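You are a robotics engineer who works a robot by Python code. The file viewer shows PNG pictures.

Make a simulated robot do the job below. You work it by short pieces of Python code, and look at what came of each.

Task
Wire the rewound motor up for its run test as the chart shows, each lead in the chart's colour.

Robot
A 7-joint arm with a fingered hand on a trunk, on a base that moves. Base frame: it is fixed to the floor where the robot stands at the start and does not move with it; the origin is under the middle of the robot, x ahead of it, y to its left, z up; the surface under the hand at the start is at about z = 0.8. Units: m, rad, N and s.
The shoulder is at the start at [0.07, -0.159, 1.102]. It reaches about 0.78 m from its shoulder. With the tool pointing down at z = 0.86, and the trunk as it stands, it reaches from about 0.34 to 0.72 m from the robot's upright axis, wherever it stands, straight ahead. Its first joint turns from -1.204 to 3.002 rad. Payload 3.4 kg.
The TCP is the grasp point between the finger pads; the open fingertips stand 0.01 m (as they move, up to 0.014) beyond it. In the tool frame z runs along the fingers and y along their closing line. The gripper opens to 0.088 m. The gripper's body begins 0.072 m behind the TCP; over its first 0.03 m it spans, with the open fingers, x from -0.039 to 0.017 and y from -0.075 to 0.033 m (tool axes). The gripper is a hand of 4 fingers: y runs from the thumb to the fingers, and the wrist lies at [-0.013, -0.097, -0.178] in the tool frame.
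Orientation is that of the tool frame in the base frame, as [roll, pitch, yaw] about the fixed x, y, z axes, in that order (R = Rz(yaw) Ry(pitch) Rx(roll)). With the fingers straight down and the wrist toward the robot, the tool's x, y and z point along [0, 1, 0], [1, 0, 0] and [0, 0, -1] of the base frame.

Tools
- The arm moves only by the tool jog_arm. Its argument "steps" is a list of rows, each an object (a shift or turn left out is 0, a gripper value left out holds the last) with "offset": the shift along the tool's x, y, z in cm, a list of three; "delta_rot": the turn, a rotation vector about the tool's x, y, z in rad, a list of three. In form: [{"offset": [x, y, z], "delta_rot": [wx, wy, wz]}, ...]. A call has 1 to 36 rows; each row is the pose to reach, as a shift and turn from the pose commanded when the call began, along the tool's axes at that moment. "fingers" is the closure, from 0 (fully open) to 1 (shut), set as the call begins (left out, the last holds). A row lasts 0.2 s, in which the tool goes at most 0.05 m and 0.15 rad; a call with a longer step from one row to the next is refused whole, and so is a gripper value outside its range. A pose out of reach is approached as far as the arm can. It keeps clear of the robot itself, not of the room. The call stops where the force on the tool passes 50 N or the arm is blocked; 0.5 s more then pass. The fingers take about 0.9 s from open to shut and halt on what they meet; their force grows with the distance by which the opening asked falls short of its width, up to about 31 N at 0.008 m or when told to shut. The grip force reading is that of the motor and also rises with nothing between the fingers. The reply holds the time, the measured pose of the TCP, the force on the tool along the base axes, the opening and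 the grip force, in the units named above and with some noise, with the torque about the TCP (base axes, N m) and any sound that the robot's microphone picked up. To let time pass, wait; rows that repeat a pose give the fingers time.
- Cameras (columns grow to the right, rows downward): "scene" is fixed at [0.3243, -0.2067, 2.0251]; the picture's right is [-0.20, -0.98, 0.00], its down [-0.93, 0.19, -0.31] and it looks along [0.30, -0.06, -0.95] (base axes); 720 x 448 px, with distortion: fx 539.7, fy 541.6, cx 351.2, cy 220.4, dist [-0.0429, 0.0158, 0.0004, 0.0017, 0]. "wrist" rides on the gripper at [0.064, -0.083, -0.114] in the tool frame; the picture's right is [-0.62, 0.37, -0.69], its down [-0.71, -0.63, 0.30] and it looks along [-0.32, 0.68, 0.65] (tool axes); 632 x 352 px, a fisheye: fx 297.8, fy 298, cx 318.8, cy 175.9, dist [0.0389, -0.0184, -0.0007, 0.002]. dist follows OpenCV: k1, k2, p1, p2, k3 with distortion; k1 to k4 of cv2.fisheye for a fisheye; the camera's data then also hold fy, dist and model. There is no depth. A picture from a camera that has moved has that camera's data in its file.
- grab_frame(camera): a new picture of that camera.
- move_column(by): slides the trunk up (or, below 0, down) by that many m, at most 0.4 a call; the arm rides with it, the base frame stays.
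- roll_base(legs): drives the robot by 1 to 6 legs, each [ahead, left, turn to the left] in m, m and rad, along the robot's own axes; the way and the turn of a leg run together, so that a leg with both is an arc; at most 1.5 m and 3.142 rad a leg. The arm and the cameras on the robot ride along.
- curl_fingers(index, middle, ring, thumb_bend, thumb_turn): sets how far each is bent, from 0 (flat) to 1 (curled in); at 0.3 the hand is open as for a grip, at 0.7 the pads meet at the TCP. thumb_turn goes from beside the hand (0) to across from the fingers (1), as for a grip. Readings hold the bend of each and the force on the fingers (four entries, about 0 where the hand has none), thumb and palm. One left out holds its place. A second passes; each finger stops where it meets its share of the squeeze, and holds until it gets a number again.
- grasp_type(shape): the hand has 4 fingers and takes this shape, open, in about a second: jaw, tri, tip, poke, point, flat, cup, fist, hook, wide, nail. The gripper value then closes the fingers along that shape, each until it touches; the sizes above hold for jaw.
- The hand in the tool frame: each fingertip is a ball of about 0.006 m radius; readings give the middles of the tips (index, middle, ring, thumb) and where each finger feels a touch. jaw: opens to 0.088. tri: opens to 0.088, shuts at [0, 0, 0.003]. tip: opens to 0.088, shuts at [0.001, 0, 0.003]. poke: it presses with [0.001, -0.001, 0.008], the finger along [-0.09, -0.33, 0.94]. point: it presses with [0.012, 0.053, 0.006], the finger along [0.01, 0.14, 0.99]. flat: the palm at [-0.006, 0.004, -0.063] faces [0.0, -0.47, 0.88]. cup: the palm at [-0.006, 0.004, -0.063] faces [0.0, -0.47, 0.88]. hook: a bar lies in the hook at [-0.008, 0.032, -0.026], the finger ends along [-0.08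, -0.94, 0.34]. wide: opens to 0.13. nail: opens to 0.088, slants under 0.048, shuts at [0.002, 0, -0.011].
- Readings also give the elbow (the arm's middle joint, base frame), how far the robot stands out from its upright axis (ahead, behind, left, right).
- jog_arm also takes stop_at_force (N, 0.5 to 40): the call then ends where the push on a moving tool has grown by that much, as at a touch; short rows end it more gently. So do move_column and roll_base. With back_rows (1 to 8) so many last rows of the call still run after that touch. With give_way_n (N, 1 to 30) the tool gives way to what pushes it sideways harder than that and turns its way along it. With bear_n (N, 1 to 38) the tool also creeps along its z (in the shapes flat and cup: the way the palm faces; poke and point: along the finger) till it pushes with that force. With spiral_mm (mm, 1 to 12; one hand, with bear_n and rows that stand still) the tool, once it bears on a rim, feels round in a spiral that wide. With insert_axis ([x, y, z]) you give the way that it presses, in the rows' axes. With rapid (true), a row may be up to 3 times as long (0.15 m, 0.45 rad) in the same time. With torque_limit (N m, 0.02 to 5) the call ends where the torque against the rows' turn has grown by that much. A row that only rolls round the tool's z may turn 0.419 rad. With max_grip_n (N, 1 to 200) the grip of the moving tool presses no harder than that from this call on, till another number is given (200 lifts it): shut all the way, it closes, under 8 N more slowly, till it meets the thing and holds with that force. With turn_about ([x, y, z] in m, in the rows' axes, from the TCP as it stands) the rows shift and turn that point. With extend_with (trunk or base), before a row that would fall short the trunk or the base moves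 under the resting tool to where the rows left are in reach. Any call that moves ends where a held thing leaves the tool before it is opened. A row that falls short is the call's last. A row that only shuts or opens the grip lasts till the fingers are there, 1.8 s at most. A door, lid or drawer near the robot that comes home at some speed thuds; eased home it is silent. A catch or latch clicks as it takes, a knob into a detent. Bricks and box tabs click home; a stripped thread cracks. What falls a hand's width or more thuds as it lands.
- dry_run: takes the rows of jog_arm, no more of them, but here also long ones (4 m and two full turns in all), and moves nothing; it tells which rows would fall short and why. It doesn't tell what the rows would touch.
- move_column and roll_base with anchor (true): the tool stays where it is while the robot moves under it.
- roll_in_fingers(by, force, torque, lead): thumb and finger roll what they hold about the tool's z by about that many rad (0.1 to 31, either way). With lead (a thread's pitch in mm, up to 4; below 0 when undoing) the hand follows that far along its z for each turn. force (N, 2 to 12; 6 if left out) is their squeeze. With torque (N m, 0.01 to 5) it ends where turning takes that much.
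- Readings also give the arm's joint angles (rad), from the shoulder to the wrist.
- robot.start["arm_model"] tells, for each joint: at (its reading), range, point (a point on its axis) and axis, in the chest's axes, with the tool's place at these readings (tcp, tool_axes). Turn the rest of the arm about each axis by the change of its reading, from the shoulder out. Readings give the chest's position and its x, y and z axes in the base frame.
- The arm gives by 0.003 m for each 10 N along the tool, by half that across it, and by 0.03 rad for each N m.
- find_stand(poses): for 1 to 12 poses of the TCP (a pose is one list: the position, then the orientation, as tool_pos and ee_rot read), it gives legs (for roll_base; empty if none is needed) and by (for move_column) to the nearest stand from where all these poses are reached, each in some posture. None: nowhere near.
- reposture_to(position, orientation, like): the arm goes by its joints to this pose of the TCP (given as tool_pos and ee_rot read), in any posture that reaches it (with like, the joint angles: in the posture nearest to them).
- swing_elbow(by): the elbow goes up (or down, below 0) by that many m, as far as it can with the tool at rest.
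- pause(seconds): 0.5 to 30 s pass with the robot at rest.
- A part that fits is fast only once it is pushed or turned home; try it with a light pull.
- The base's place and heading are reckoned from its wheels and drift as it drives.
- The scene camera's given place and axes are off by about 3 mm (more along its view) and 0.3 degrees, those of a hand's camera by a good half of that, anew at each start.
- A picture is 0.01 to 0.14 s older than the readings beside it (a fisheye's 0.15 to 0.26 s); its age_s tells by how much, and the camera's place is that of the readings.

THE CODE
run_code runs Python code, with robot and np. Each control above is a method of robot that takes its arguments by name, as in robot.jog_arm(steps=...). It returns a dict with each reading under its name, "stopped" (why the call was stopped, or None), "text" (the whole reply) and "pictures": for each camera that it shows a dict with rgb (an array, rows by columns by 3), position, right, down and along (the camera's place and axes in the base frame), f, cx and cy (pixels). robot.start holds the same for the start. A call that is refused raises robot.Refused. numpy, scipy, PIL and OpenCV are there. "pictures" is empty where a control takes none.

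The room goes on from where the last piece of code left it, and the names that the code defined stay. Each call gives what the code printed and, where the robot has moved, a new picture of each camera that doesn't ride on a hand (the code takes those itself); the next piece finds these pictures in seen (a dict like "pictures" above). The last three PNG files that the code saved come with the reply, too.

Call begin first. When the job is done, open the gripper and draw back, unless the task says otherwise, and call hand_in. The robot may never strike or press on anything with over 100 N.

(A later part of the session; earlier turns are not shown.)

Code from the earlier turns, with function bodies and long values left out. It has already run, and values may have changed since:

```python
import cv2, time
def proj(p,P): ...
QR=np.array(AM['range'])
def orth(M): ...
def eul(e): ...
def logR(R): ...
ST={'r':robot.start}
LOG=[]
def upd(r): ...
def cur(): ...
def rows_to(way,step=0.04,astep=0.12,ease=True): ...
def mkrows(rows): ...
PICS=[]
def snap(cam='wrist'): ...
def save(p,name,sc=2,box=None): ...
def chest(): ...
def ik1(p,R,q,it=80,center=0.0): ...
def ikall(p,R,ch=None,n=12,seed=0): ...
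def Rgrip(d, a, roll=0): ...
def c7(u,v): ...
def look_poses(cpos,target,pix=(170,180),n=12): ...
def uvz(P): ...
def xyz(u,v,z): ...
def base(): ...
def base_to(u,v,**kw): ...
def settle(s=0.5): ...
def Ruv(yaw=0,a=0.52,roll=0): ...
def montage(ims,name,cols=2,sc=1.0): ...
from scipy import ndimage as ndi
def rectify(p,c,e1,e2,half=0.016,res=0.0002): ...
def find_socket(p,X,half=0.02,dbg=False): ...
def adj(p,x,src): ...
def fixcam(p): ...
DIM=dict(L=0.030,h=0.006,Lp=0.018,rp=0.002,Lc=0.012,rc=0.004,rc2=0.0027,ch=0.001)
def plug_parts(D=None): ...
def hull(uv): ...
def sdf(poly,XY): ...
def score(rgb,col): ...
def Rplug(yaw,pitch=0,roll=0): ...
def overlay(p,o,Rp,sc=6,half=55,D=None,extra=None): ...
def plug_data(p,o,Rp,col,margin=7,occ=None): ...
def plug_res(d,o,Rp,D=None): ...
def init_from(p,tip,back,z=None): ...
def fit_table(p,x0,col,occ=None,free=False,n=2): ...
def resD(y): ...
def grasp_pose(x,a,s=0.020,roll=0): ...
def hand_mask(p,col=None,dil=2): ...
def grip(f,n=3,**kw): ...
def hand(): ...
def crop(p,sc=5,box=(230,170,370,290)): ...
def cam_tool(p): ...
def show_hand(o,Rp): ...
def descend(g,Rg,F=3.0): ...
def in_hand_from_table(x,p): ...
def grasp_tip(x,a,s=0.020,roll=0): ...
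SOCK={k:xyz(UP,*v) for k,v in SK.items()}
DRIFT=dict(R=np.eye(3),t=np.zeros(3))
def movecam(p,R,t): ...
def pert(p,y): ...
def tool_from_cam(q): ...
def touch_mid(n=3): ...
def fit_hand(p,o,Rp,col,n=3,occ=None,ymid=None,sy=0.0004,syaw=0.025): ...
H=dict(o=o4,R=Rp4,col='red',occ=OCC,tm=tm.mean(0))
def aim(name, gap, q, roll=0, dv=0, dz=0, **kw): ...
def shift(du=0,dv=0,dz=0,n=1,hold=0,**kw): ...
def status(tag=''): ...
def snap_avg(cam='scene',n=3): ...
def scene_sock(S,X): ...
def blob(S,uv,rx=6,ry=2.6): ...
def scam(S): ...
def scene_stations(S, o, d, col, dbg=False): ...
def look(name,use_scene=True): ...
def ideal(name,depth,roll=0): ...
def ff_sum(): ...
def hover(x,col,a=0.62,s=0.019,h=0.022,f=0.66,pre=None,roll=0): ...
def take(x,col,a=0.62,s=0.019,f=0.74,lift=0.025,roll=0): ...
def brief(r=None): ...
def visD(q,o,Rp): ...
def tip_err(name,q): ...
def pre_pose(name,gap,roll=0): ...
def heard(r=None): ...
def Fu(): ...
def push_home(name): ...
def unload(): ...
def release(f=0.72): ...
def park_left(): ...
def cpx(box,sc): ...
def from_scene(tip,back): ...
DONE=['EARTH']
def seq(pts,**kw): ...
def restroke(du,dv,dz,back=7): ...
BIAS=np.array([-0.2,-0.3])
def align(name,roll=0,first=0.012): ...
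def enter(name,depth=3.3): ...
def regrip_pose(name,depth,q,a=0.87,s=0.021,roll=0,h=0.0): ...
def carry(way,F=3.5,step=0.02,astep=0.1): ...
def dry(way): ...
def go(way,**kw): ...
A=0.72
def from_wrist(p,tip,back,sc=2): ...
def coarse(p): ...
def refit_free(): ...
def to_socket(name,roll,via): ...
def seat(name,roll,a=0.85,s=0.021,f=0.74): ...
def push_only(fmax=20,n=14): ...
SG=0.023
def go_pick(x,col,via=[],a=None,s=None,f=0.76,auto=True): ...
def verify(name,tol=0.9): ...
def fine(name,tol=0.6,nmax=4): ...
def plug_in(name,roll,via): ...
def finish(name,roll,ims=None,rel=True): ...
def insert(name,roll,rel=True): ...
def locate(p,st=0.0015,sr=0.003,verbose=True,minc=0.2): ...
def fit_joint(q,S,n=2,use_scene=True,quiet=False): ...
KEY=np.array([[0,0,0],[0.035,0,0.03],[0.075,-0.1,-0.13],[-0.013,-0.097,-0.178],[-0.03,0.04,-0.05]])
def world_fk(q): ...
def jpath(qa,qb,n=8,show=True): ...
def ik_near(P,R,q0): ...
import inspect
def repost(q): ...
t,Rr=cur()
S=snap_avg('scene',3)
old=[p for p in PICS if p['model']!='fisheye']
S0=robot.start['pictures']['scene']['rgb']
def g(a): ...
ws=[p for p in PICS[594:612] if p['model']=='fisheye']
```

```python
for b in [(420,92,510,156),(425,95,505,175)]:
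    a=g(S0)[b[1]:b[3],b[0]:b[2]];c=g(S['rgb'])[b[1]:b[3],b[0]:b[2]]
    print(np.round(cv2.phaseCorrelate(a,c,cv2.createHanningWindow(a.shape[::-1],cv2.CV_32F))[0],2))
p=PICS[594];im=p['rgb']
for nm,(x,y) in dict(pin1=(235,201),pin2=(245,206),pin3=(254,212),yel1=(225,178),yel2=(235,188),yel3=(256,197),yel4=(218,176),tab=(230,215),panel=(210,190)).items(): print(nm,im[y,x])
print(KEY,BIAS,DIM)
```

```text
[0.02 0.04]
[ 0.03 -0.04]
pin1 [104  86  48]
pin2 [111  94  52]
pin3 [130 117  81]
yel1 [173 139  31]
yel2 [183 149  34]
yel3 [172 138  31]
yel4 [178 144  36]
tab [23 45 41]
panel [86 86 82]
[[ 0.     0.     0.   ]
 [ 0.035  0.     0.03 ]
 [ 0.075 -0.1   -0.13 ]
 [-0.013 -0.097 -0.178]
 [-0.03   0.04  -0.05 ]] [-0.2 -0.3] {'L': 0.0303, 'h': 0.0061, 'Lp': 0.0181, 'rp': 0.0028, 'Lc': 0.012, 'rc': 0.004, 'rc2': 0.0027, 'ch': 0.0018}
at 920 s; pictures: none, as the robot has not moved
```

```python
class Abort(Exception): pass
def upd(r):
    if 'tool_pos' in r: ST['r']=r; LOG.append({k:v for k,v in r.items() if k not in('pictures','text')})
    s=r.get('stopped') or ''
    if 'passed its limit' in s or 'blocked' in s: raise Abort(s)
    return r
def clutter(rgb):
    f=rgb.astype(float);R,G,B=f[...,0],f[...,1],f[...,2]
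    yel=(R>70)&(B<0.33*R)&(G>0.6*R); red=(R>60)&(G<0.55*R)
    m=ndi.binary_opening(yel,np.ones((2,2)))|ndi.binary_opening(red,np.ones((2,2)))
    return ndi.binary_dilation(m,iterations=1)
_plug_data0=plug_data if '_plug_data0' not in globals() else _plug_data0
def plug_data(p,o,Rp,col,margin=7,occ=None):
    body,cone,pin=[hull(proj(p,o+part@Rp.T)) for part in plug_parts()]
    al=np.vstack([body,cone,pin]); x0,y0=np.maximum(np.floor(al.min(0)-margin).astype(int),0); x1,y1=np.minimum(np.ceil(al.max(0)+margin).astype(int),[p['rgb'].shape[1]-1,p['rgb'].shape[0]-1])
    yy,xx=np.mgrid[y0:y1+1,x0:x1+1]; XY=np.c_[xx.ravel(),yy.ravel()].astype(float)
    db,dc,dp=sdf(body,XY),sdf(cone,XY),sdf(pin,XY)
    keep=np.minimum(np.minimum(db,dc),dp)<margin
    cab=hull(proj(p,o+np.array([(x,y,z) for x in(-DIM['L']-0.008,-DIM['L']-0.04) for y in(-.005,.005) for z in(-.005,.005)])@Rp.T))
    keep&=(sdf(cab,XY)>0)|(db<0)
    if occ is not None: keep&=~occ[yy.ravel(),xx.ravel()]
    XY=XY[keep];db,dc,dp=db[keep],dc[keep],dp[keep]; iy,ix=XY[:,1].astype(int),XY[:,0].astype(int); px=p['rgb'][iy,ix]
    s=score(px,col); out=np.minimum(np.minimum(db,dc),dp)>2
    lo=np.median(s[out]); hi=np.percentile(s[db<0],40); s=np.clip((s-lo)/(hi-lo),0,1)
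    b=score(px,'brass'); near=(dp<margin)&(db>1.5)&~clutter(p['rgb'])[iy,ix]
    if near.sum()>10 and ((dp<0)&near).sum()>3 and (near&(dp>1.5)).sum()>3:
        lo=np.median(b[near&(dp>1.5)]); hi=np.percentile(b[near],85); b=np.clip((b-lo)/max(hi-lo,10),0,1)
    else: near[:]=False
    mb=(db<margin)|(dc<margin)
    if col in('yellow','red'): mb&=(dp>1.5)|(db<0)
    return dict(p=p,XY=XY,s=s,b=b,near=near,mb=mb)
def tilt_of(Rp): return np.degrees(np.arctan2(Rp[2,0],Rp[0,0]))
def sane(o0,R0,dmax=6,omax=0.004):
    da=np.degrees(np.arccos(np.clip(R0[:,0]@H['R'][:,0],-1,1))); do=np.linalg.norm(H['o']-o0)
    if da>dmax or do>omax or not 27<tilt_of(H['R'])<56:
        H['bad']=(H['o'],H['R']); H['o'],H['R']=o0,R0
        raise Abort('fit jumped: %.1f deg, %.1f mm'%(da,do*1000))
def refit_free():
    settle();p=snap();o0,R0=H['o'].copy(),H['R'].copy()
    H['o'],H['R'],e=fit_hand(cam_tool(p),H['o'],H['R'],H['col'],n=4,occ=H['occ'],ymid=H['tm']);show_hand(H['o'],H['R'])
    save(overlay(cam_tool(p),H['o'],H['R'],sc=5),'f.png',1); sane(o0,R0,9,0.005); return p
def look(name,use_scene=True):
    r=settle(); t=r.get('touch')
    if t and t[0] is not None and t[3] is not None: H['tm']=0.5*H['tm']+0.25*(np.array(t[0])+np.array(t[3]))
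    p=snap_avg('wrist',2); S=snap_avg('scene',3); q,ob=locate(p); o0,R0=H['o'].copy(),H['R'].copy()
    fit_joint(q,S,use_scene=use_scene); tt,Rt=tool_from_cam(q)
    im=np.hstack([overlay(q,tt+Rt@H['o'],Rt@H['R'],sc=4,half=70,extra=[SOCK[name]]),overlay(scam(S),tt+Rt@H['o'],Rt@H['R'],sc=14,half=20,extra=[SOCK[name]])[:,100:460]])
    H['im']=im; H['q']=q; H['S']=S
    try:
        sane(o0,R0)
        if not ob: raise Abort('no sockets seen')
    except Abort: save(im,'f.png',1); raise
    H['err']=tip_err(name,q)
    return q,im
GUARD=np.array([[0.064,-0.083,-0.114],[-0.013,-0.097,-0.178],[0.017,0.033,-0.08],[0.017,-0.075,-0.08],[0,0,0]]); GLIM=np.array([0.797,0.775,0.81,0.81,0.806])
def check_rows(rows):
    t0,R0=cur(); U0=uvz((t0+GUARD@R0.T)@DRIFT['R'].T+DRIFT['t'])
    for t,Rr in rows:
        U=uvz((t+GUARD@Rr.T)@DRIFT['R'].T+DRIFT['t'])
        bad=(U[:,0]>GLIM)&(U[:,0]>U0[:,0]+1e-4)|(U[:,1]<-0.76)&(U[:,1]<U0[:,1])|(U[:,2]<0.8035)&(U[:,2]<U0[:,2])
        if bad.any(): raise Abort('clearance: '+str(np.round(U[bad],3)))
def path(way,step=0.04,astep=0.12,hold=0,**kw):
    rows=rows_to(way,step,astep); check_rows(rows); rows+= [rows[-1]]*hold
    while rows:
        p0,R0=cur(); n=min(36,len(rows))
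        for i in range(n):
            if np.linalg.norm(logR(R0.T@rows[i][1]))>2.8: n=i;break
        r=upd(robot.jog_arm(steps=mkrows(rows[:n]),**kw)); last=rows[n-1]; rows=rows[n:]
        if r['stopped']: print('STOPPED:',r['stopped']); break
        t,Rr=cur()
        if np.linalg.norm(t-last[0])>0.012 or np.linalg.norm(logR(Rr.T@last[1]))>0.07: brief(); raise Abort('fell short')
    return r
def restroke(du,dv,dz,back=7):
    if max(abs(dv),abs(dz))>7 or du>14: raise Abort('big restroke %s'%np.round([du,dv,dz],1))
    b=min(du,0)-back
    return seq([(b/2,dv/2,dz/2),(b,dv,dz),(b,dv,dz)]+[(b+(du-b)*k/3,dv,dz) for k in(1,2,3)]+[(du,dv,dz)])
# test on the pictures in which the fit failed
ims=[]
o0=np.array([0.0181,0,0.0204]);R0=np.array([[0.8396,-0.0037,0.5432],[-0.0086,-0.9999,0.0066],[0.5431,-0.0102,-0.8396]]);R0=orth(R0)
for i in (593,594,599):
    p=PICS[i]
    if p['model']!='fisheye': continue
    o,Rp,e=fit_hand(cam_tool(p),o0,R0,'blue',n=4,occ=H['occ'],ymid=np.array([0.001,-0.0003,0.003]));show_hand(o,Rp);ims.append(overlay(cam_tool(p),o,Rp,sc=5))
montage(ims,'m.png',cols=3)
# what the guards would have said for the earlier good insertions
U=np.array([uvz(np.array(L['tool_pos'])+GUARD@eul(L['ee_rot']).T) for L in LOG if L['t']<895])
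print(np.round(U[:,:,0].max(0),3),np.round(U[:,:,2].min(0),4))
```

```text
in hand: face [19.2 -0.5 19. ] tip [35.2 -0.7 27.2] tilt 27.3 yaw -0.5 roll 0.2
in hand: face [19.2 -0.7 18.8] tip [35.  -1.  27.4] tilt 28.4 yaw -0.8 roll 0.4
in hand: face [19.1 -0.6 19. ] tip [34.7 -0.9 28. ] tilt 29.8 yaw -0.7 roll 0.5
[0.803 0.751 0.786 0.779 0.803] [0.7754 0.8392 0.742  0.7414 0.6618]
at 920 s; pictures: m.png
```

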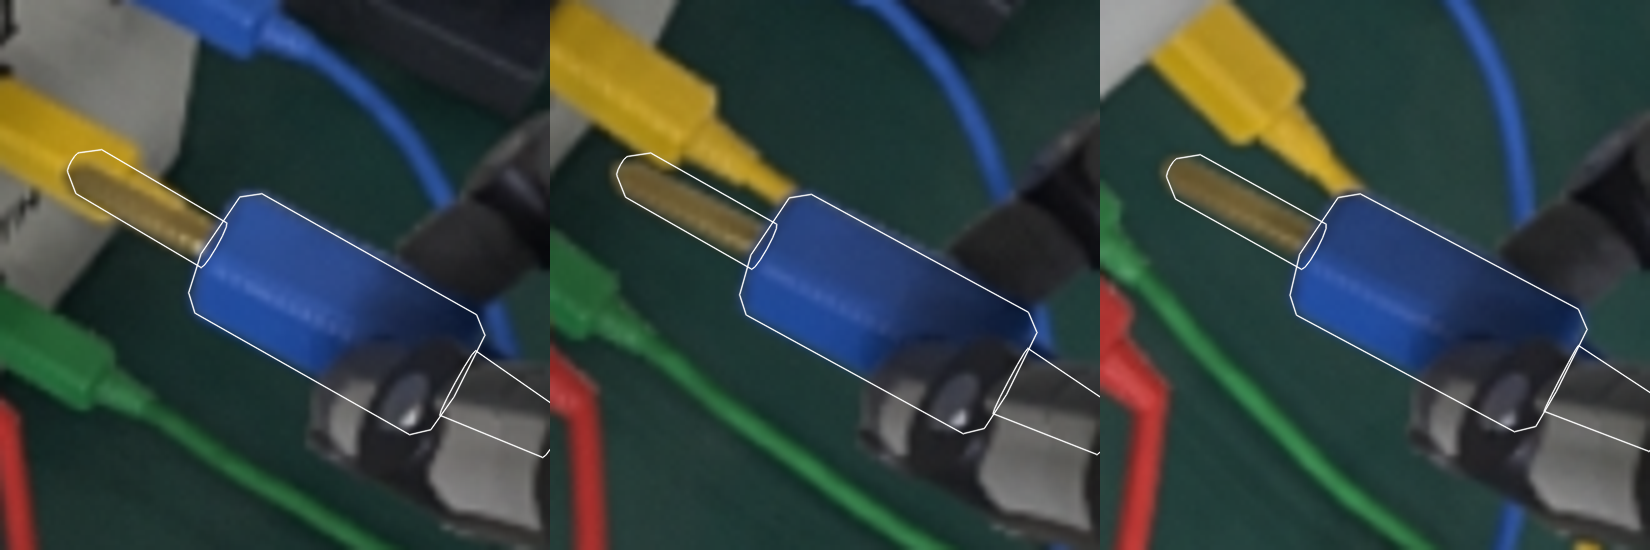

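```python
def clutter(rgb):
    f=rgb.astype(float);R,G,B=f[...,0],f[...,1],f[...,2]
    yel=(R>70)&(B<0.33*R)&(G>0.6*R); red=(R>60)&(G<0.55*R)
    m=ndi.binary_opening(yel,np.ones((2,2)))|ndi.binary_opening(red,np.ones((2,2)))
    return ndi.binary_dilation(m,iterations=2)
way=[(xyz(0.60,-0.50,0.90),Ruv(0,0.3,0)),(xyz(0.61,-0.52,0.85),Ruv(0,0.35,0)),(xyz(0.62,-0.52,0.825),Ruv(0,0.35,0))]
print(dry(way))
carry(way,F=4);hand();brief()
save(snap(),'w.png',2)
```

```text
every row is in reach
 TCP [ 619.9 -519.1  825.7] F [-0.1 -0.2  0.3] ff 8.8 8.8 tips [[0.8, 6.7, 2.7], [-7.9, -10.8, 1.0]]  
open 0.0055 gf 9.1 ff [8.8, 0.0, 0.1, 0.0, 8.8, 0.0] tips [[0.8, 6.7, 2.7], [-6.2, -2.2, -49.6], [-7.9, -10.8, 1.0]] touch [[0.0003, 0.0042, 0.0031], None, None, [-0.0053, -0.0057, 0.0014]] F [-0.1, -0.2, 0.3]
t 928.8  uvz [ 0.6199 -0.5191  0.8257] F [-0.1, -0.2, 0.3] open 0.0055 gf 9.1 q [ 2.08  1.13  0.28  1.87  0.71  1.06 -0.3 ] elbow [ 0.37 -0.51  1.21]
at 929 s; pictures: scene, w.png
```

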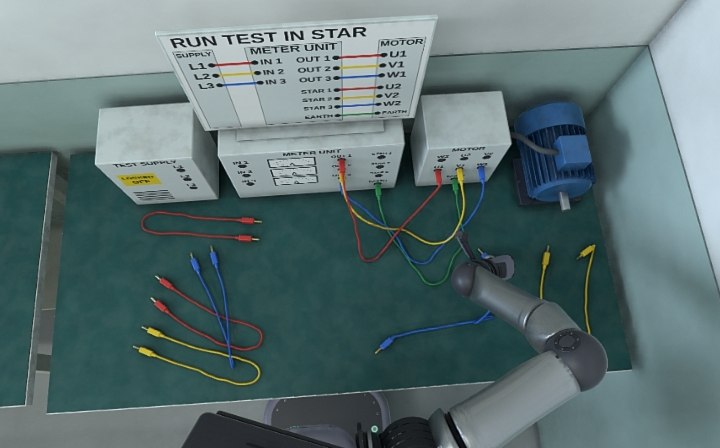

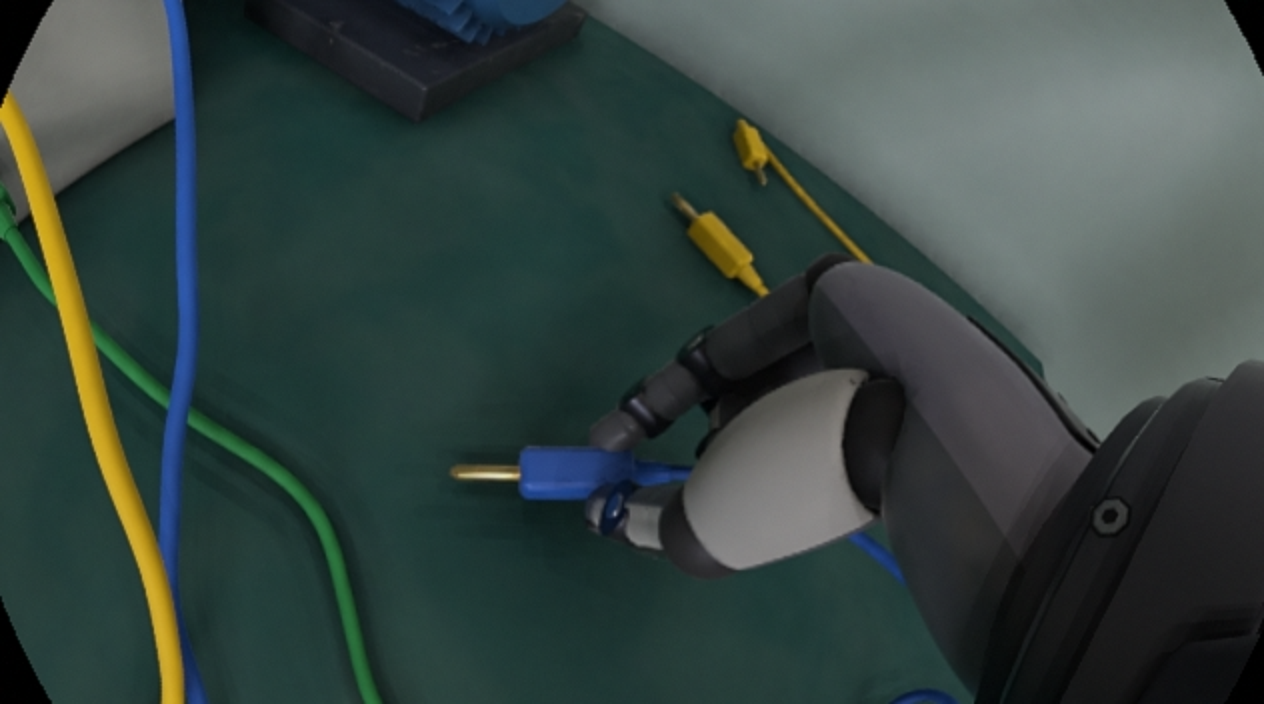

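```python
t,Rr=cur()
carry([(xyz(0.62,-0.52,0.813),Rr)],F=1.5,step=0.003);hand()
grip(0.7,5);t,Rr=cur()
path([(t+[0,0,0.03],Rr),(t+xyz(-0.01,0,0.09),Ruv(0.2,0.6))],step=0.015,hold=1);settle();brief()
p=fixcam(snap());save(p,'w.png',2)
S=snap('scene');save(S,'s.png',5,(360,180,620,380))
```

```text
STOPPED: stopped in row 5: the force on the tool changed by as much as was asked; the commanded pose now lies on the row's line, as far along as the tool got
 TCP [ 619.5 -519.1  814.8] F [ 0.8 -0.5  1. ] ff 9.0 8.6 tips [[2.6, 7.2, 2.9], [-6.0, -9.6, 0.2]] stopped in row 5: the force on the tool changed by as much as was asked; the commanded pose now lies on the row's line, as far along as the tool got 
open 0.0066 gf 9.2 ff [9.0, 0.1, 0.0, 0.0, 8.6, 0.1] tips [[2.6, 7.2, 2.9], [-6.2, -2.2, -49.6], [-6.0, -9.6, 0.2]] touch [[0.0007, 0.0036, 0.0025], None, None, [-0.0038, -0.0068, 0.0026]] F [0.7, -0.6, 1.0]
t 936.0  uvz [ 0.6091 -0.5212  0.9044] F [0.8, -0.3, -0.8] open 0.0255 gf 0.1 q [ 2.81  1.11 -0.44  2.13  0.33  0.86 -0.08] elbow [ 0.31 -0.51  1.27]
at 936 s; pictures: scene, w.png, s.png
```

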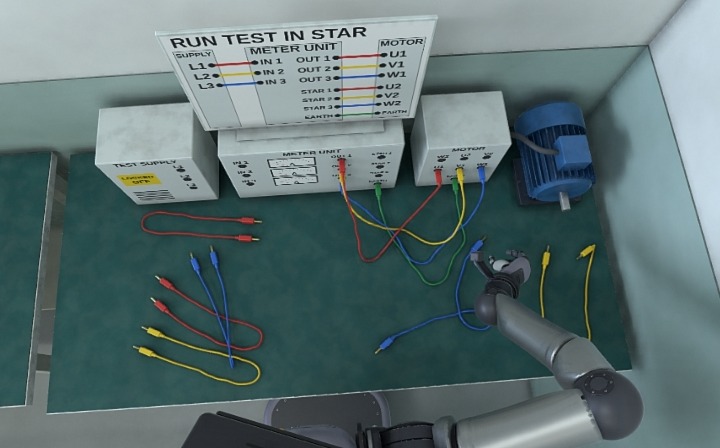

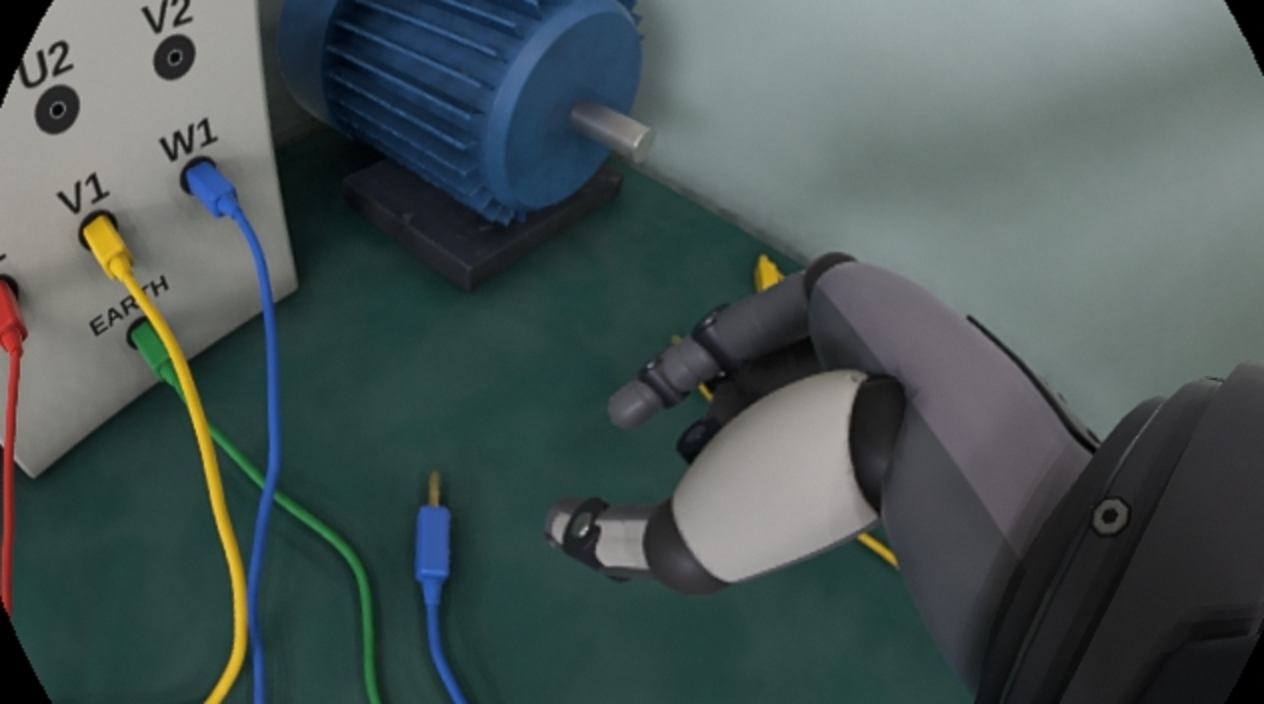

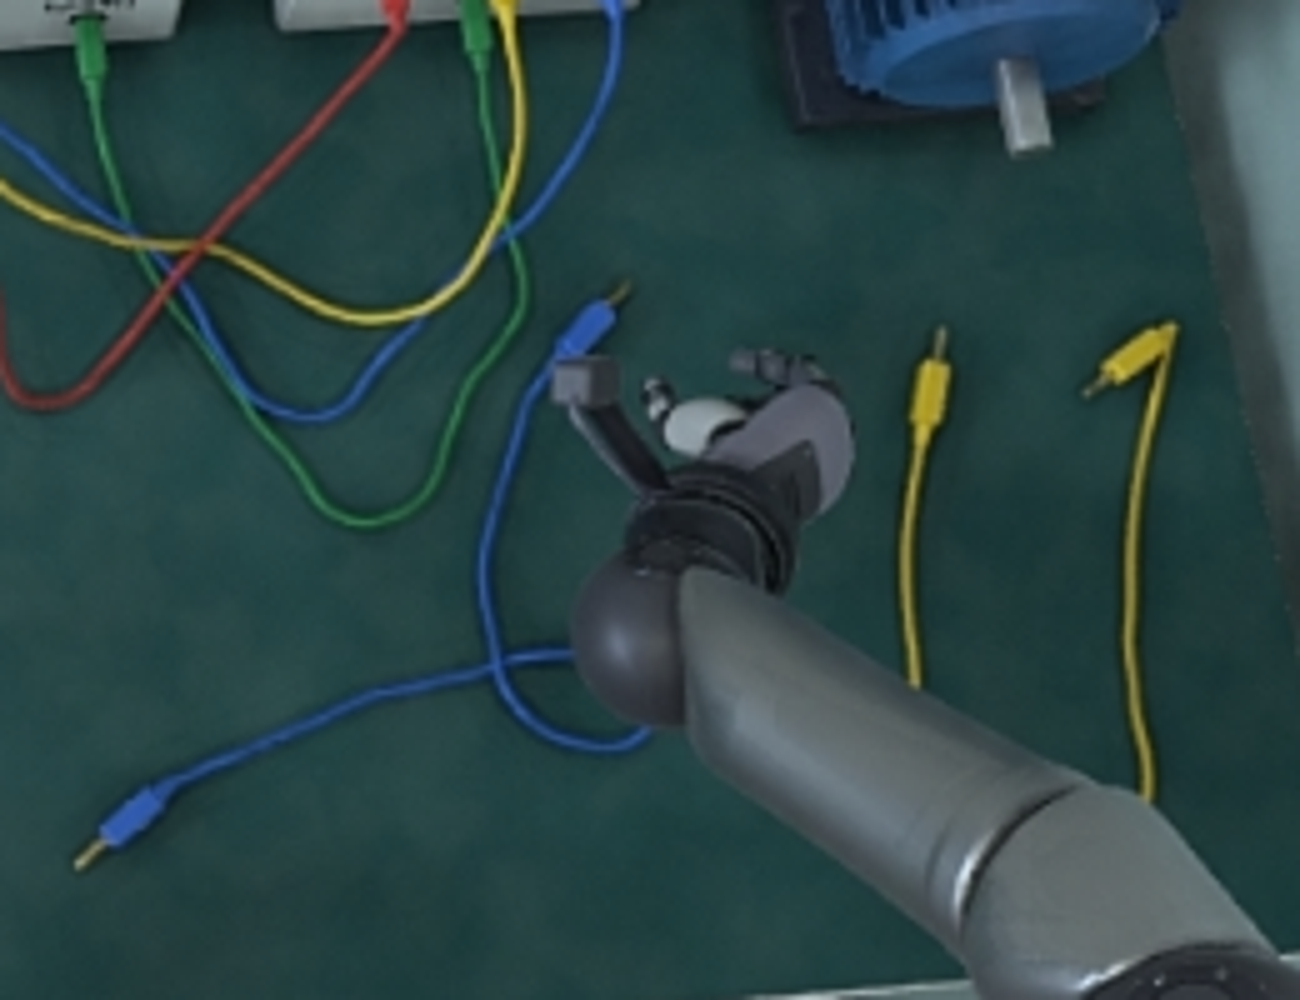

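```python
x=from_wrist(p,(434,473),(432,578))
x,ims0=go_pick(x,'blue',via=[],f=0.76,auto=True);brief()
if ims0: montage(ims0,'m.png')
```

```text
plug face uvz [ 0.67  -0.51   0.806] yaw rel -47
hover fit shift mm [-0.3 -0.1] deg -0.5 rms 0.136 pose err [2.6 0.1 0.5]
t 939.7  uvz [ 0.655  -0.4908  0.8319] F [-1.3, -0.4, -0.2] open 0.0286 gf 0.0 q [1.74 0.68 0.53 1.53 1.2  1.43 0.51] elbow [ 0.48 -0.42  1.19]
down 0 TCP-g [ 1.  -0.4  0.3] ff [0.1, 0.1, 0.1, 0.1, 0.3, 0.0]
in hand: face [16.   0.1 19.4] tip [29.5  0.3 31.3] tilt 41.3 yaw 0.6 roll -0.3
open 0.0088 gf 9.6 ff [8.8, 0.0, 0.0, 0.1, 8.7, 0.0] tips [[0.8, 9.9, 3.2], [-7.1, -2.1, -48.8], [0.9, -9.8, 2.1]] touch [[0.0004, 0.0056, 0.0019], None, None, [-0.0006, -0.0064, 0.0038]] F [0.22, 0.08, 0.06]
open 0.0093 gf 8.5 ff [8.5, 0.1, 0.1, 0.0, 8.6, 0.1] tips [[0.8, 9.9, 3.2], [-7.1, -2.1, -48.8], [0.9, -9.8, 2.1]] touch [[0.0006, 0.006, 0.0026], None, None, [0.0001, -0.0059, 0.0035]] F [-0.1, -0.01, -0.06]
in hand: face [17.7 -0.1 18.1] tip [30.7 -0.2 30.5] tilt 43.8 yaw -0.1 roll 0.2
t 946.9  uvz [ 0.6509 -0.4893  0.8342] F [0.4, -0.7, 1.3] open 0.0093 gf 8.5 q [1.76 0.69 0.52 1.56 1.2  1.44 0.52] elbow [ 0.48 -0.42  1.19]
at 947 s; pictures: scene, m.png
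```

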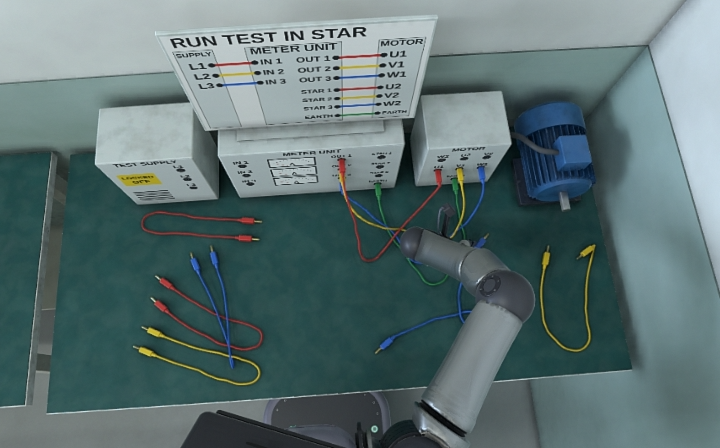

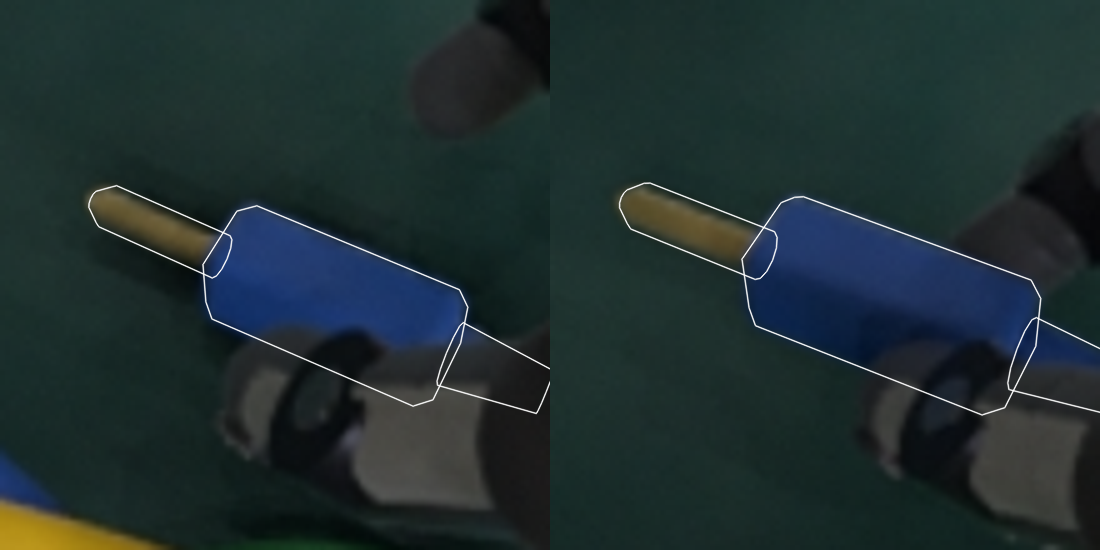

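```python
via=[(xyz(0.64,-0.48,0.92),Ruv(-0.5,A)),(xyz(0.68,-0.43,0.98),Ruv(0,A,-0.2))]
ims=to_socket('W2',-0.2,via);montage(ims,'a.png');brief()
```

```text
TCP [ 728.8 -410.9  960.9] F [-0.1 -0.   0.4] ff 8.7 8.5 tips [[0.8, 9.9, 3.2], [0.9, -9.8, 2.1]]  
in hand: face [18.5 -0.1 16.7] tip [31.7 -0.2 28.9] tilt 42.9 yaw -0.2 roll -0.1
t 952.0  uvz [ 0.7488 -0.4089  0.9485] F [0.0, 0.0, -1.0] open 0.0092 gf 9.1 q [2.1  0.63 0.41 1.84 0.75 1.32 0.12] elbow [ 0.46 -0.41  1.27]
locate ['W2', 'U2', 'V2'] dt [ 0.3 -0.1  0. ] dr [ 0.9 -0.3  0.2] rms px 0.05
  scene [(75, -5.28), (119, 0.04)] used 1 in hand: face [18.4  0.4 17.2] tip [32.5  0.7 28.5] tilt 38.7 yaw 0.7 roll 0.2
  tip rel W2 (u,v,z) mm [-29.5   0.4   0.5] yaw,pitch deg [-0.2  4.4]
locate ['W2', 'U2', 'V2'] dt [0.3 0.2 0.2] dr [-0.8 -0.1 -0. ] rms px 0.05
  scene [(13, -0.76), (125, -0.03)] used 1 in hand: face [18.3  0.5 17.5] tip [32.3  0.8 28.9] tilt 39.4 yaw 1.0 roll 0.3
  tip rel W2 (u,v,z) mm [-11.3  -0.5  -0.2] yaw,pitch deg [-0.7 -0.6]
locate ['W2', 'U2', 'V2'] dt [ 0.  -0.6 -0.4] dr [ 1.1 -0.1  0.5] rms px 0.05
  scene [(19, -0.05), (121, 0.02)] used 2 in hand: face [18.6  0.2 17.2] tip [32.6  0.4 28.5] tilt 39.1 yaw 0.6 roll 0.2
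  tip rel W2 (u,v,z) mm [-3.8  1.2  0.5] yaw,pitch deg [-0.2 -0.5]
locate ['U2', 'V2'] dt [ 0.7 -0.6  0.2] dr [ 0.6 -0.5 -0. ] rms px 0.03
  scene [(21, -0.0), (116, -0.02)] used 2 in hand: face [19.5 -0.8 15.6] tip [34.2 -1.2 26. ] tilt 35.2 yaw -1.2 roll -0.0
  tip rel W2 (u,v,z) mm [-2.7 -0.2  2.1] yaw,pitch deg [2.4 3. ]
locate ['W2', 'U2', 'V2'] dt [ 0.2 -0.5  0.5] dr [-0.  -0.3 -0.6] rms px 0.03
  scene [(20, -0.02), (118, 0.05)] used 2 in hand: face [19.1 -0.  16.8] tip [33.5 -0.1 27.5] tilt 36.7 yaw -0.3 roll 0.1
  tip rel W2 (u,v,z) mm [-2.5 -0.2 -1.2] yaw,pitch deg [1.1 1.8]
t 960.3  uvz [ 0.7751 -0.4111  0.949 ] F [0.2, 0.5, -0.3] open 0.0092 gf 9.2 q [ 2.07  0.58  0.44  1.7   0.87  1.23 -0.04] elbow [ 0.47 -0.4   1.27]
at 960 s; pictures: scene, f.png, a.png
```

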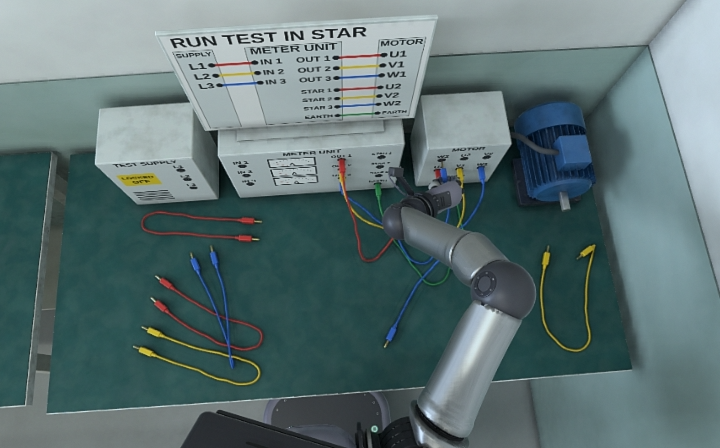

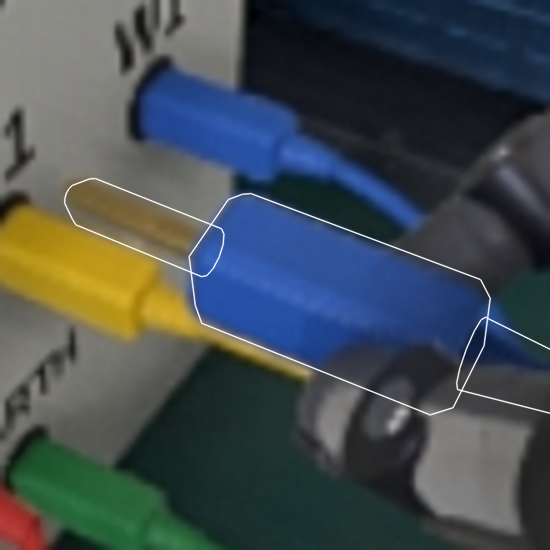

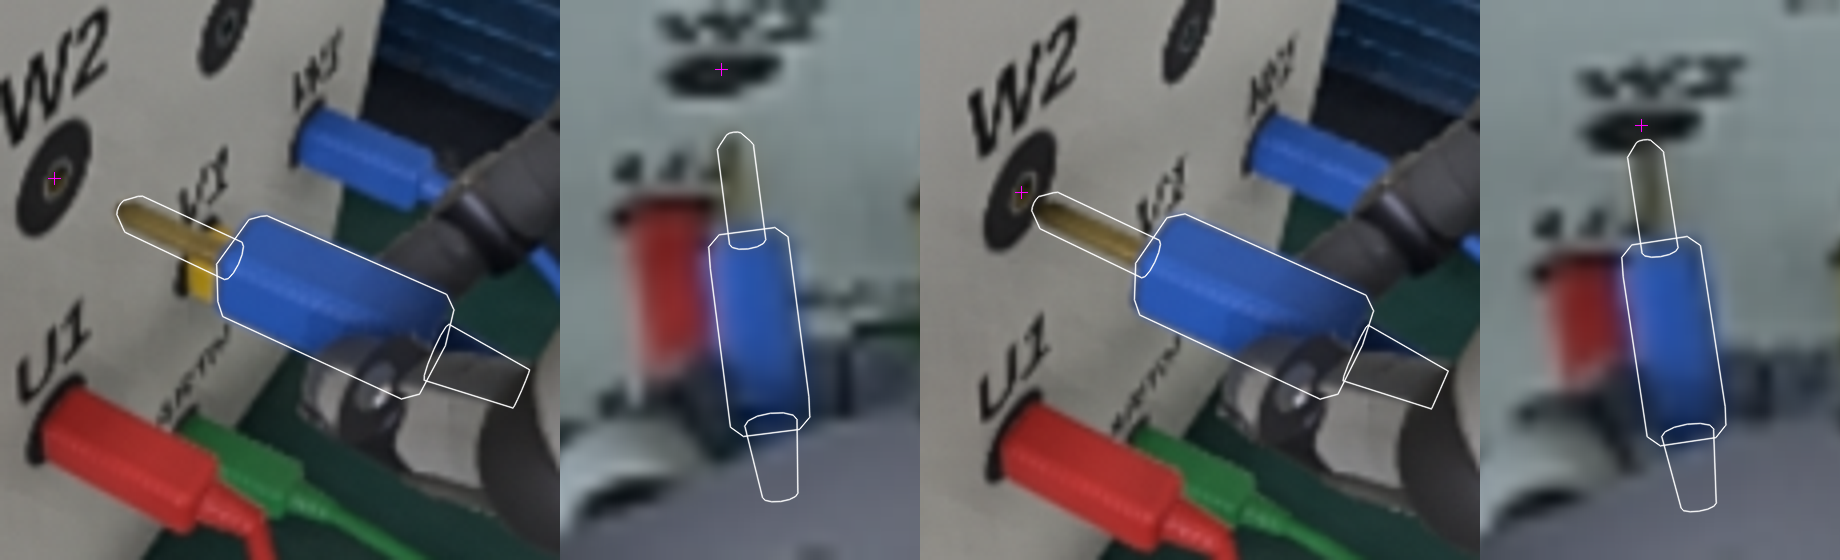

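```python
good=verify('W2');print(good,H['err']);save(H['im'],'a.png',1.5)
```

```text
locate ['W2', 'U2', 'V2'] dt [ 0.2 -0.4  0.5] dr [-0.2 -0.2 -0.8] rms px 0.04
  scene [(21, -0.01), (118, 0.03)] used 2 in hand: face [19.   0.1 17. ] tip [33.4  0.1 27.8] tilt 36.9 yaw -0.1 roll 0.1
  tip rel W2 (u,v,z) mm [-2.5 -0.4 -1.3] yaw,pitch deg [0.9 1.6]
locate ['W2', 'U2', 'V2'] dt [-0.1 -0.6  0.2] dr [ 0.6 -0.1 -0.4] rms px 0.03
  scene [(21, -0.07), (119, 0.05)] used 2 in hand: face [18.7  0.  16.9] tip [32.8  0.2 28.2] tilt 38.6 yaw 0.4 roll 0.2
  tip rel W2 (u,v,z) mm [-3.6 -0.5 -1.1] yaw,pitch deg [0.1 0. ]
locate ['W2', 'U2', 'V2'] dt [-0.1 -0.6  0.2] dr [ 0.5 -0.1 -0.2] rms px 0.03
  scene [(21, -0.07), (119, 0.03)] used 2 in hand: face [18.7  0.1 17. ] tip [32.8  0.1 28.2] tilt 38.6 yaw 0.2 roll 0.3
  tip rel W2 (u,v,z) mm [-3.5 -0.5 -1.1] yaw,pitch deg [ 0.3 -0. ]
True [-3.567  -0.5291 -1.1088]
at 963 s; pictures: scene, a.png
```

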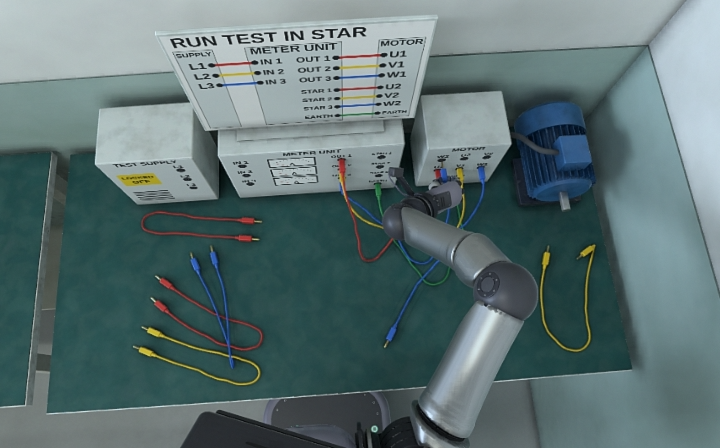

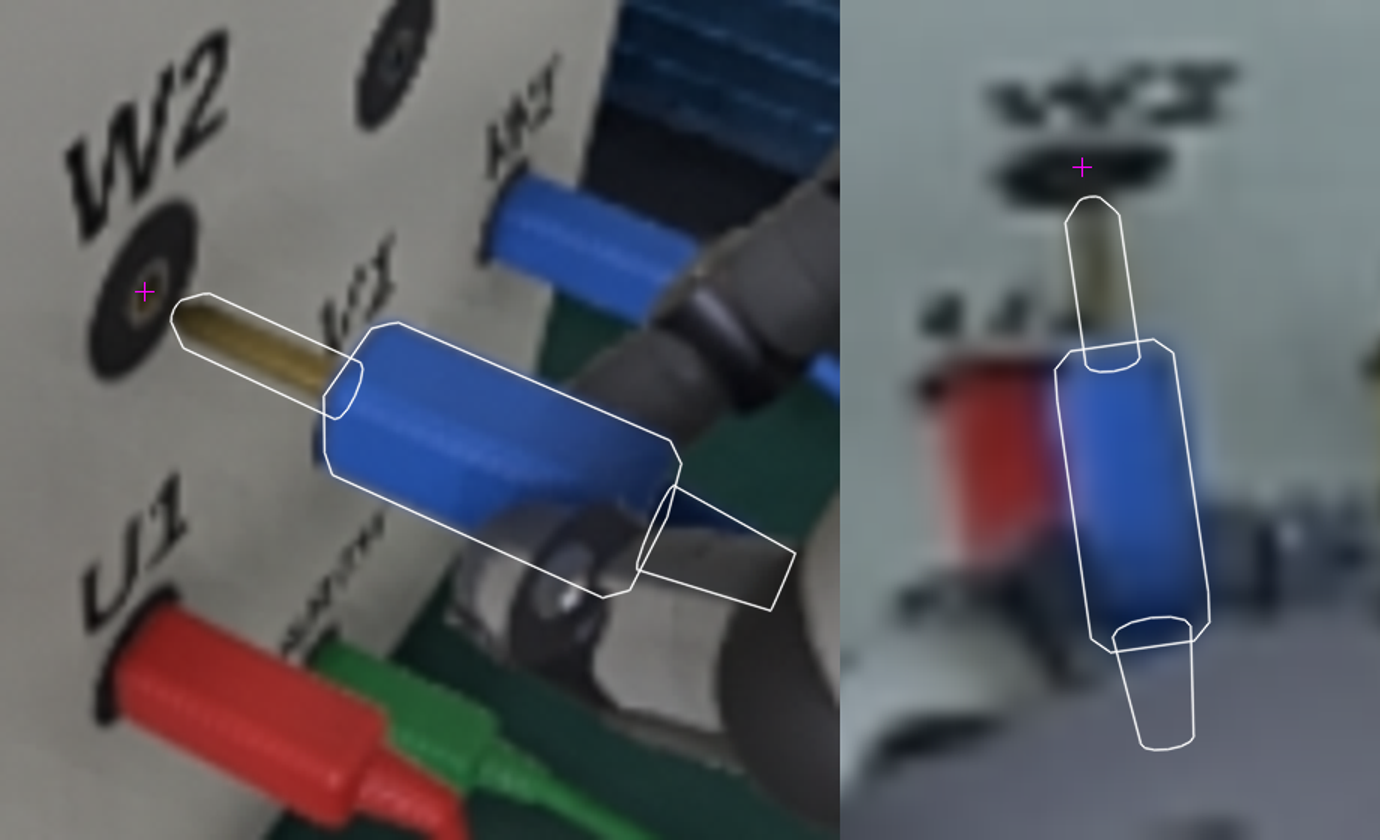

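```python
restroke(0.5,0.2,0.8);q,im=look('W2')
if np.linalg.norm(H['err'][1:]-BIAS)<0.95:
    print(insert('W2',-0.2),DONE)
brief()
```

```text
locate ['U2', 'V2'] dt [ 0.  -0.2  0.5] dr [-0.6 -0.1  0.1] rms px 0.01
  scene [(20, -0.01), (117, 0.0)] used 2 in hand: face [19.1 -0.1 16.7] tip [33.5 -0.1 27.5] tilt 36.6 yaw -0.2 roll 0.1
  tip rel W2 (u,v,z) mm [-2.4  0.1  0.9] yaw,pitch deg [1.1 1.8]
t 965.5  uvz [ 0.7755 -0.4109  0.9516] F [-0.5, -0.6, -0.3] open 0.0092 gf 9.0 q [ 2.06  0.59  0.47  1.7   0.86  1.25 -0.05] elbow [ 0.47 -0.4   1.26]
at 965 s; pictures: scene
```

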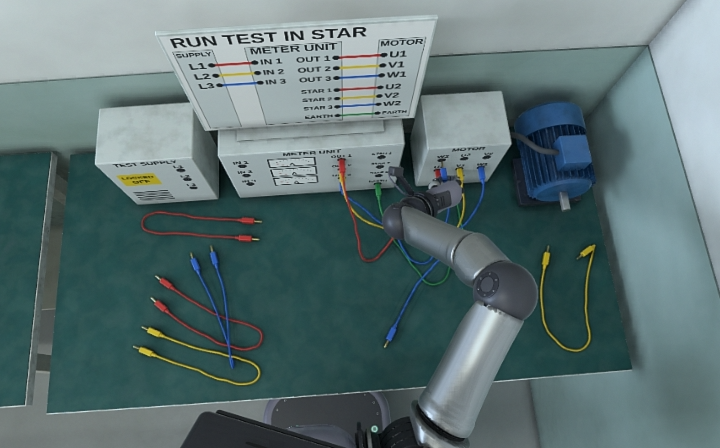

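```python
for i in range(3):
    e=H['err'];lat=e[1:]-BIAS
    restroke(-e[0]-3.3,-0.5*lat[0],-0.5*lat[1]);q,im=look('W2');print(np.round(uvz(cur()[0])*1000,1))
    if np.linalg.norm(H['err'][1:]-BIAS)<0.8:
        print(insert('W2',-0.2),DONE);break
brief()
```

```text
locate ['W2', 'U2', 'V2'] dt [-0.3 -0.3  0.5] dr [-0.8  0.1 -0.3] rms px 0.03
  scene [(21, -0.08), (119, 0.05)] used 2 in hand: face [18.8  0.1 17. ] tip [33.   0.1 28.1] tilt 37.9 yaw -0.1 roll 0.3
  tip rel W2 (u,v,z) mm [-3.6 -0.6 -0.5] yaw,pitch deg [0.7 0.6]
[ 775.3 -411.1  950.6]
enter TCP [ 781.8 -410.4  952.1] F [-0.5 -0.3 -0.4] ff 8.5 8.7 tips [[0.8, 9.9, 3.2], [0.9, -9.8, 2.1]]  
locate ['U2', 'V2'] dt [ 0.3 -0.8 -0.1] dr [ 0.8 -0.2  0.2] rms px 0.03
  scene [(14, 0.04), (108, -0.09)] used 2 in hand: face [19.2  0.2 16.5] tip [33.9  0.2 26.9] tilt 35.5 yaw 0.1 roll 0.0
  tip rel W2 (u,v,z) mm [3.7 0.2 0.8] yaw,pitch deg [1. 3.]
IN
mid TCP [ 789.2 -410.9  952.4] F [-3.1 -0.4  0. ] ff 18.4 18.2 tips [[0.8, 9.9, 3.2], [0.4, -8.6, 1.8]]  
at catch TCP [ 791.3 -410.9  952.8] F [-7.7 -0.1 -0.9] ff 18.4 18.7 tips [[0.8, 9.9, 3.2], [0.4, -8.6, 1.8]]  
unloaded TCP [ 789.6 -410.8  953. ] F [-0.9  0.5 -1.9] ff 7.4 7.8 tips [[1.4, 10.0, 3.0], [1.7, -10.5, 1.7]]  
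locate ['U2', 'V2'] dt [ 0.7  0.2 -0.3] dr [ 0.6 -0.3  0.2] rms px 0.01
locate ['W2', 'U2', 'V2'] dt [ 0.1  0.8 -0.4] dr [ 0.9 -0.  -0.3] rms px 0.02
regrip off [-0.8  0.1  0.7]
open 0.0041 gf 22.1 ff [21.2, 0.1, 0.0, 0.1, 21.1, 0.0] tips [[1.9, 7.1, 3.4], [-6.9, -1.9, -48.6], [-0.1, -11.1, 3.4]] touch [[0.001, 0.0056, 0.0031], None, None, [0.0007, -0.0076, 0.0031]] F [0.21, 0.17, -0.02]
  push 0 [-2.  -0.1  0.2] 793.4  [-0.06  0.02 -0.02] [1.9, -1.3]
  push 1 [-4.   0.1  0.2] 793.1  [-0.01  0.02 -0.04] [1.9, -1.1]
  push 2 [-6.6 -0.8  0.3] 793.5  [ 0.    0.02 -0.04] [1.9, -1.0]
  push 3 [-8.2 -0.   0.1] 794.9  [-0.01  0.02  0.  ] [1.9, -1.0]
  push 4 [-10.9   1.1  -0.2] 795.9  [ 0.   -0.02  0.  ] [1.9, -1.0]
  push 5 [-9.   0.3  0.4] 800.2 heard: snap [0.   0.02 0.  ] [1.9, -0.1]
  push 6 [-10.2   0.3  -0.2] 800.6  [ 0.03  0.01 -0.01] [1.5, -1.2]
  push 7 [-14.    0.8   0. ] 800.8  [-0.02  0.04 -0.04] [1.5, -1.2]
unloaded TCP [ 798.2 -411.7  951.2] F [-0.5  1.4  0.1] ff 20.2 22.1 tips [[0.6, 7.2, 2.9], [2.3, -12.1, 2.6]]  
True ['EARTH', 'MEARTH', 'W1', 'OUT3', 'OUT2', 'V1', 'U1', 'OUT1', 'W2']
t 995.1  uvz [ 0.7453 -0.4104  1.0112] F [0.2, -0.5, 0.3] open 0.0273 gf 0.0 q [2.28 0.7  0.39 1.96 0.71 1.35 0.11] elbow [ 0.43 -0.43  1.29]
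at 995 s; pictures: scene, m.png
```

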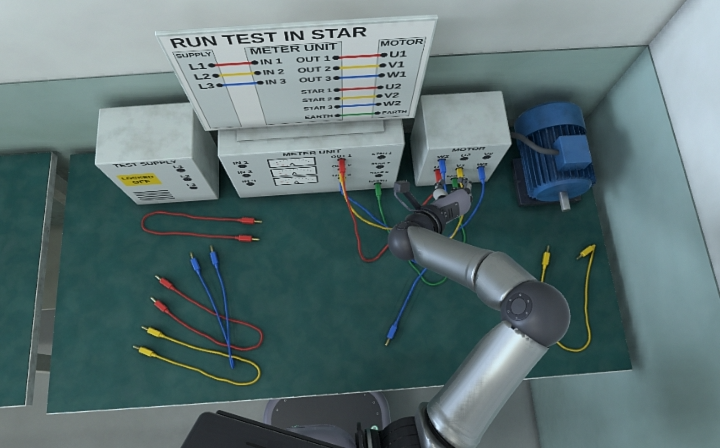

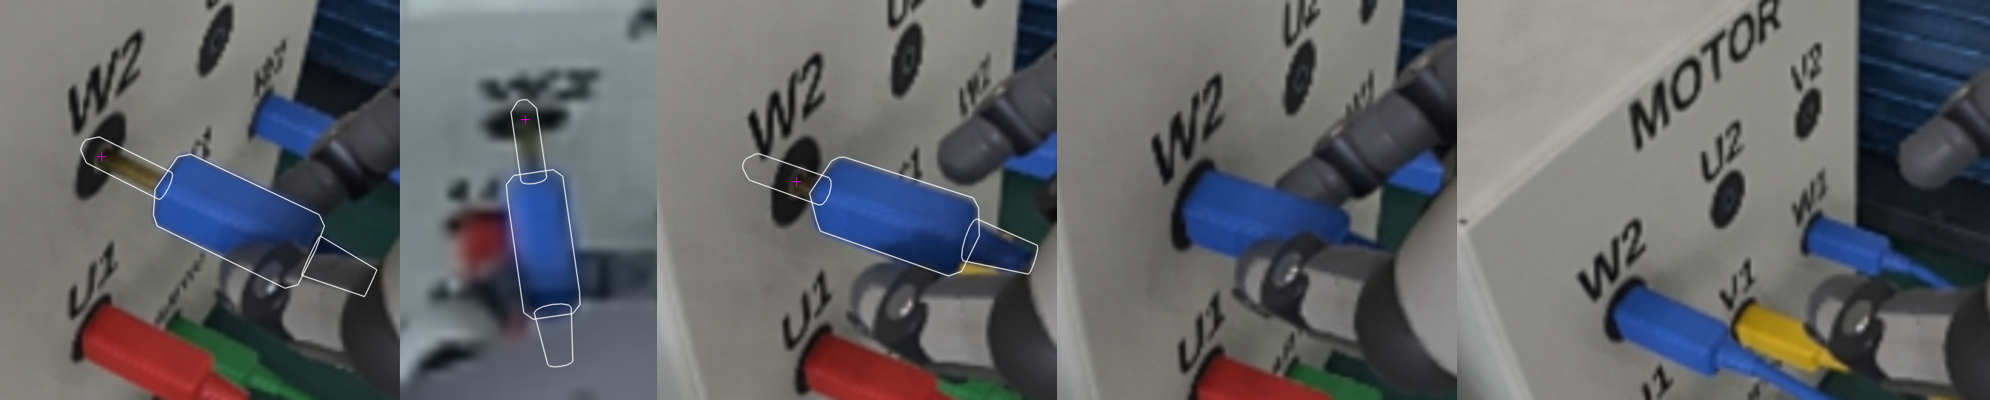

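```python
S=snap_avg('scene',2);box=(340,240,470,380);save(S,'s.png',7,box)
x=from_scene((387,347.5),(394,326))
print(np.round(QR,2))
gp,Rg=grasp_tip(x,A,SG)
for m,q,el in sorted(ikall(gp,Rg,n=24),key=lambda a:-a[0])[:8]: print(round(m,2),np.round(q,2),np.round(uvz(el),2))
```

```text
plug face uvz [ 0.459 -0.272  0.806] yaw rel 156
[[-1.15  2.97]
 [-0.4   2.57]
 [-2.57  2.57]
 [ 0.03  2.51]
 [-2.86  2.86]
 [-2.01  2.01]
 [-3.    3.  ]]
0.83 [ 1.19  1.24  1.24  1.68 -0.67 -1.03 -1.06] [ 0.35 -0.51  1.12]
0.83 [ 1.2   1.24  1.23  1.68 -0.67 -1.03 -1.07] [ 0.35 -0.51  1.12]
0.83 [ 1.24  1.24  1.18  1.68 -0.65 -1.02 -1.08] [ 0.35 -0.51  1.12]
0.83 [ 1.83  0.93  0.3   1.68 -0.01 -0.89 -1.53] [ 0.42 -0.48  1.19]
0.54 [ 1.78  0.14 -0.4   1.68 -2.04  1.3   0.88] [ 0.52 -0.31  1.2 ]
0.54 [ 1.78  0.14 -0.4   1.68 -2.04  1.3   0.88] [ 0.52 -0.31  1.2 ]
0.54 [ 1.78  0.14 -0.4   1.68 -2.04  1.3   0.88] [ 0.52 -0.31  1.2 ]
0.54 [ 1.78  0.14 -0.4   1.68 -2.04  1.3   0.88] [ 0.52 -0.31  1.2 ]
at 995 s; pictures: s.png
```

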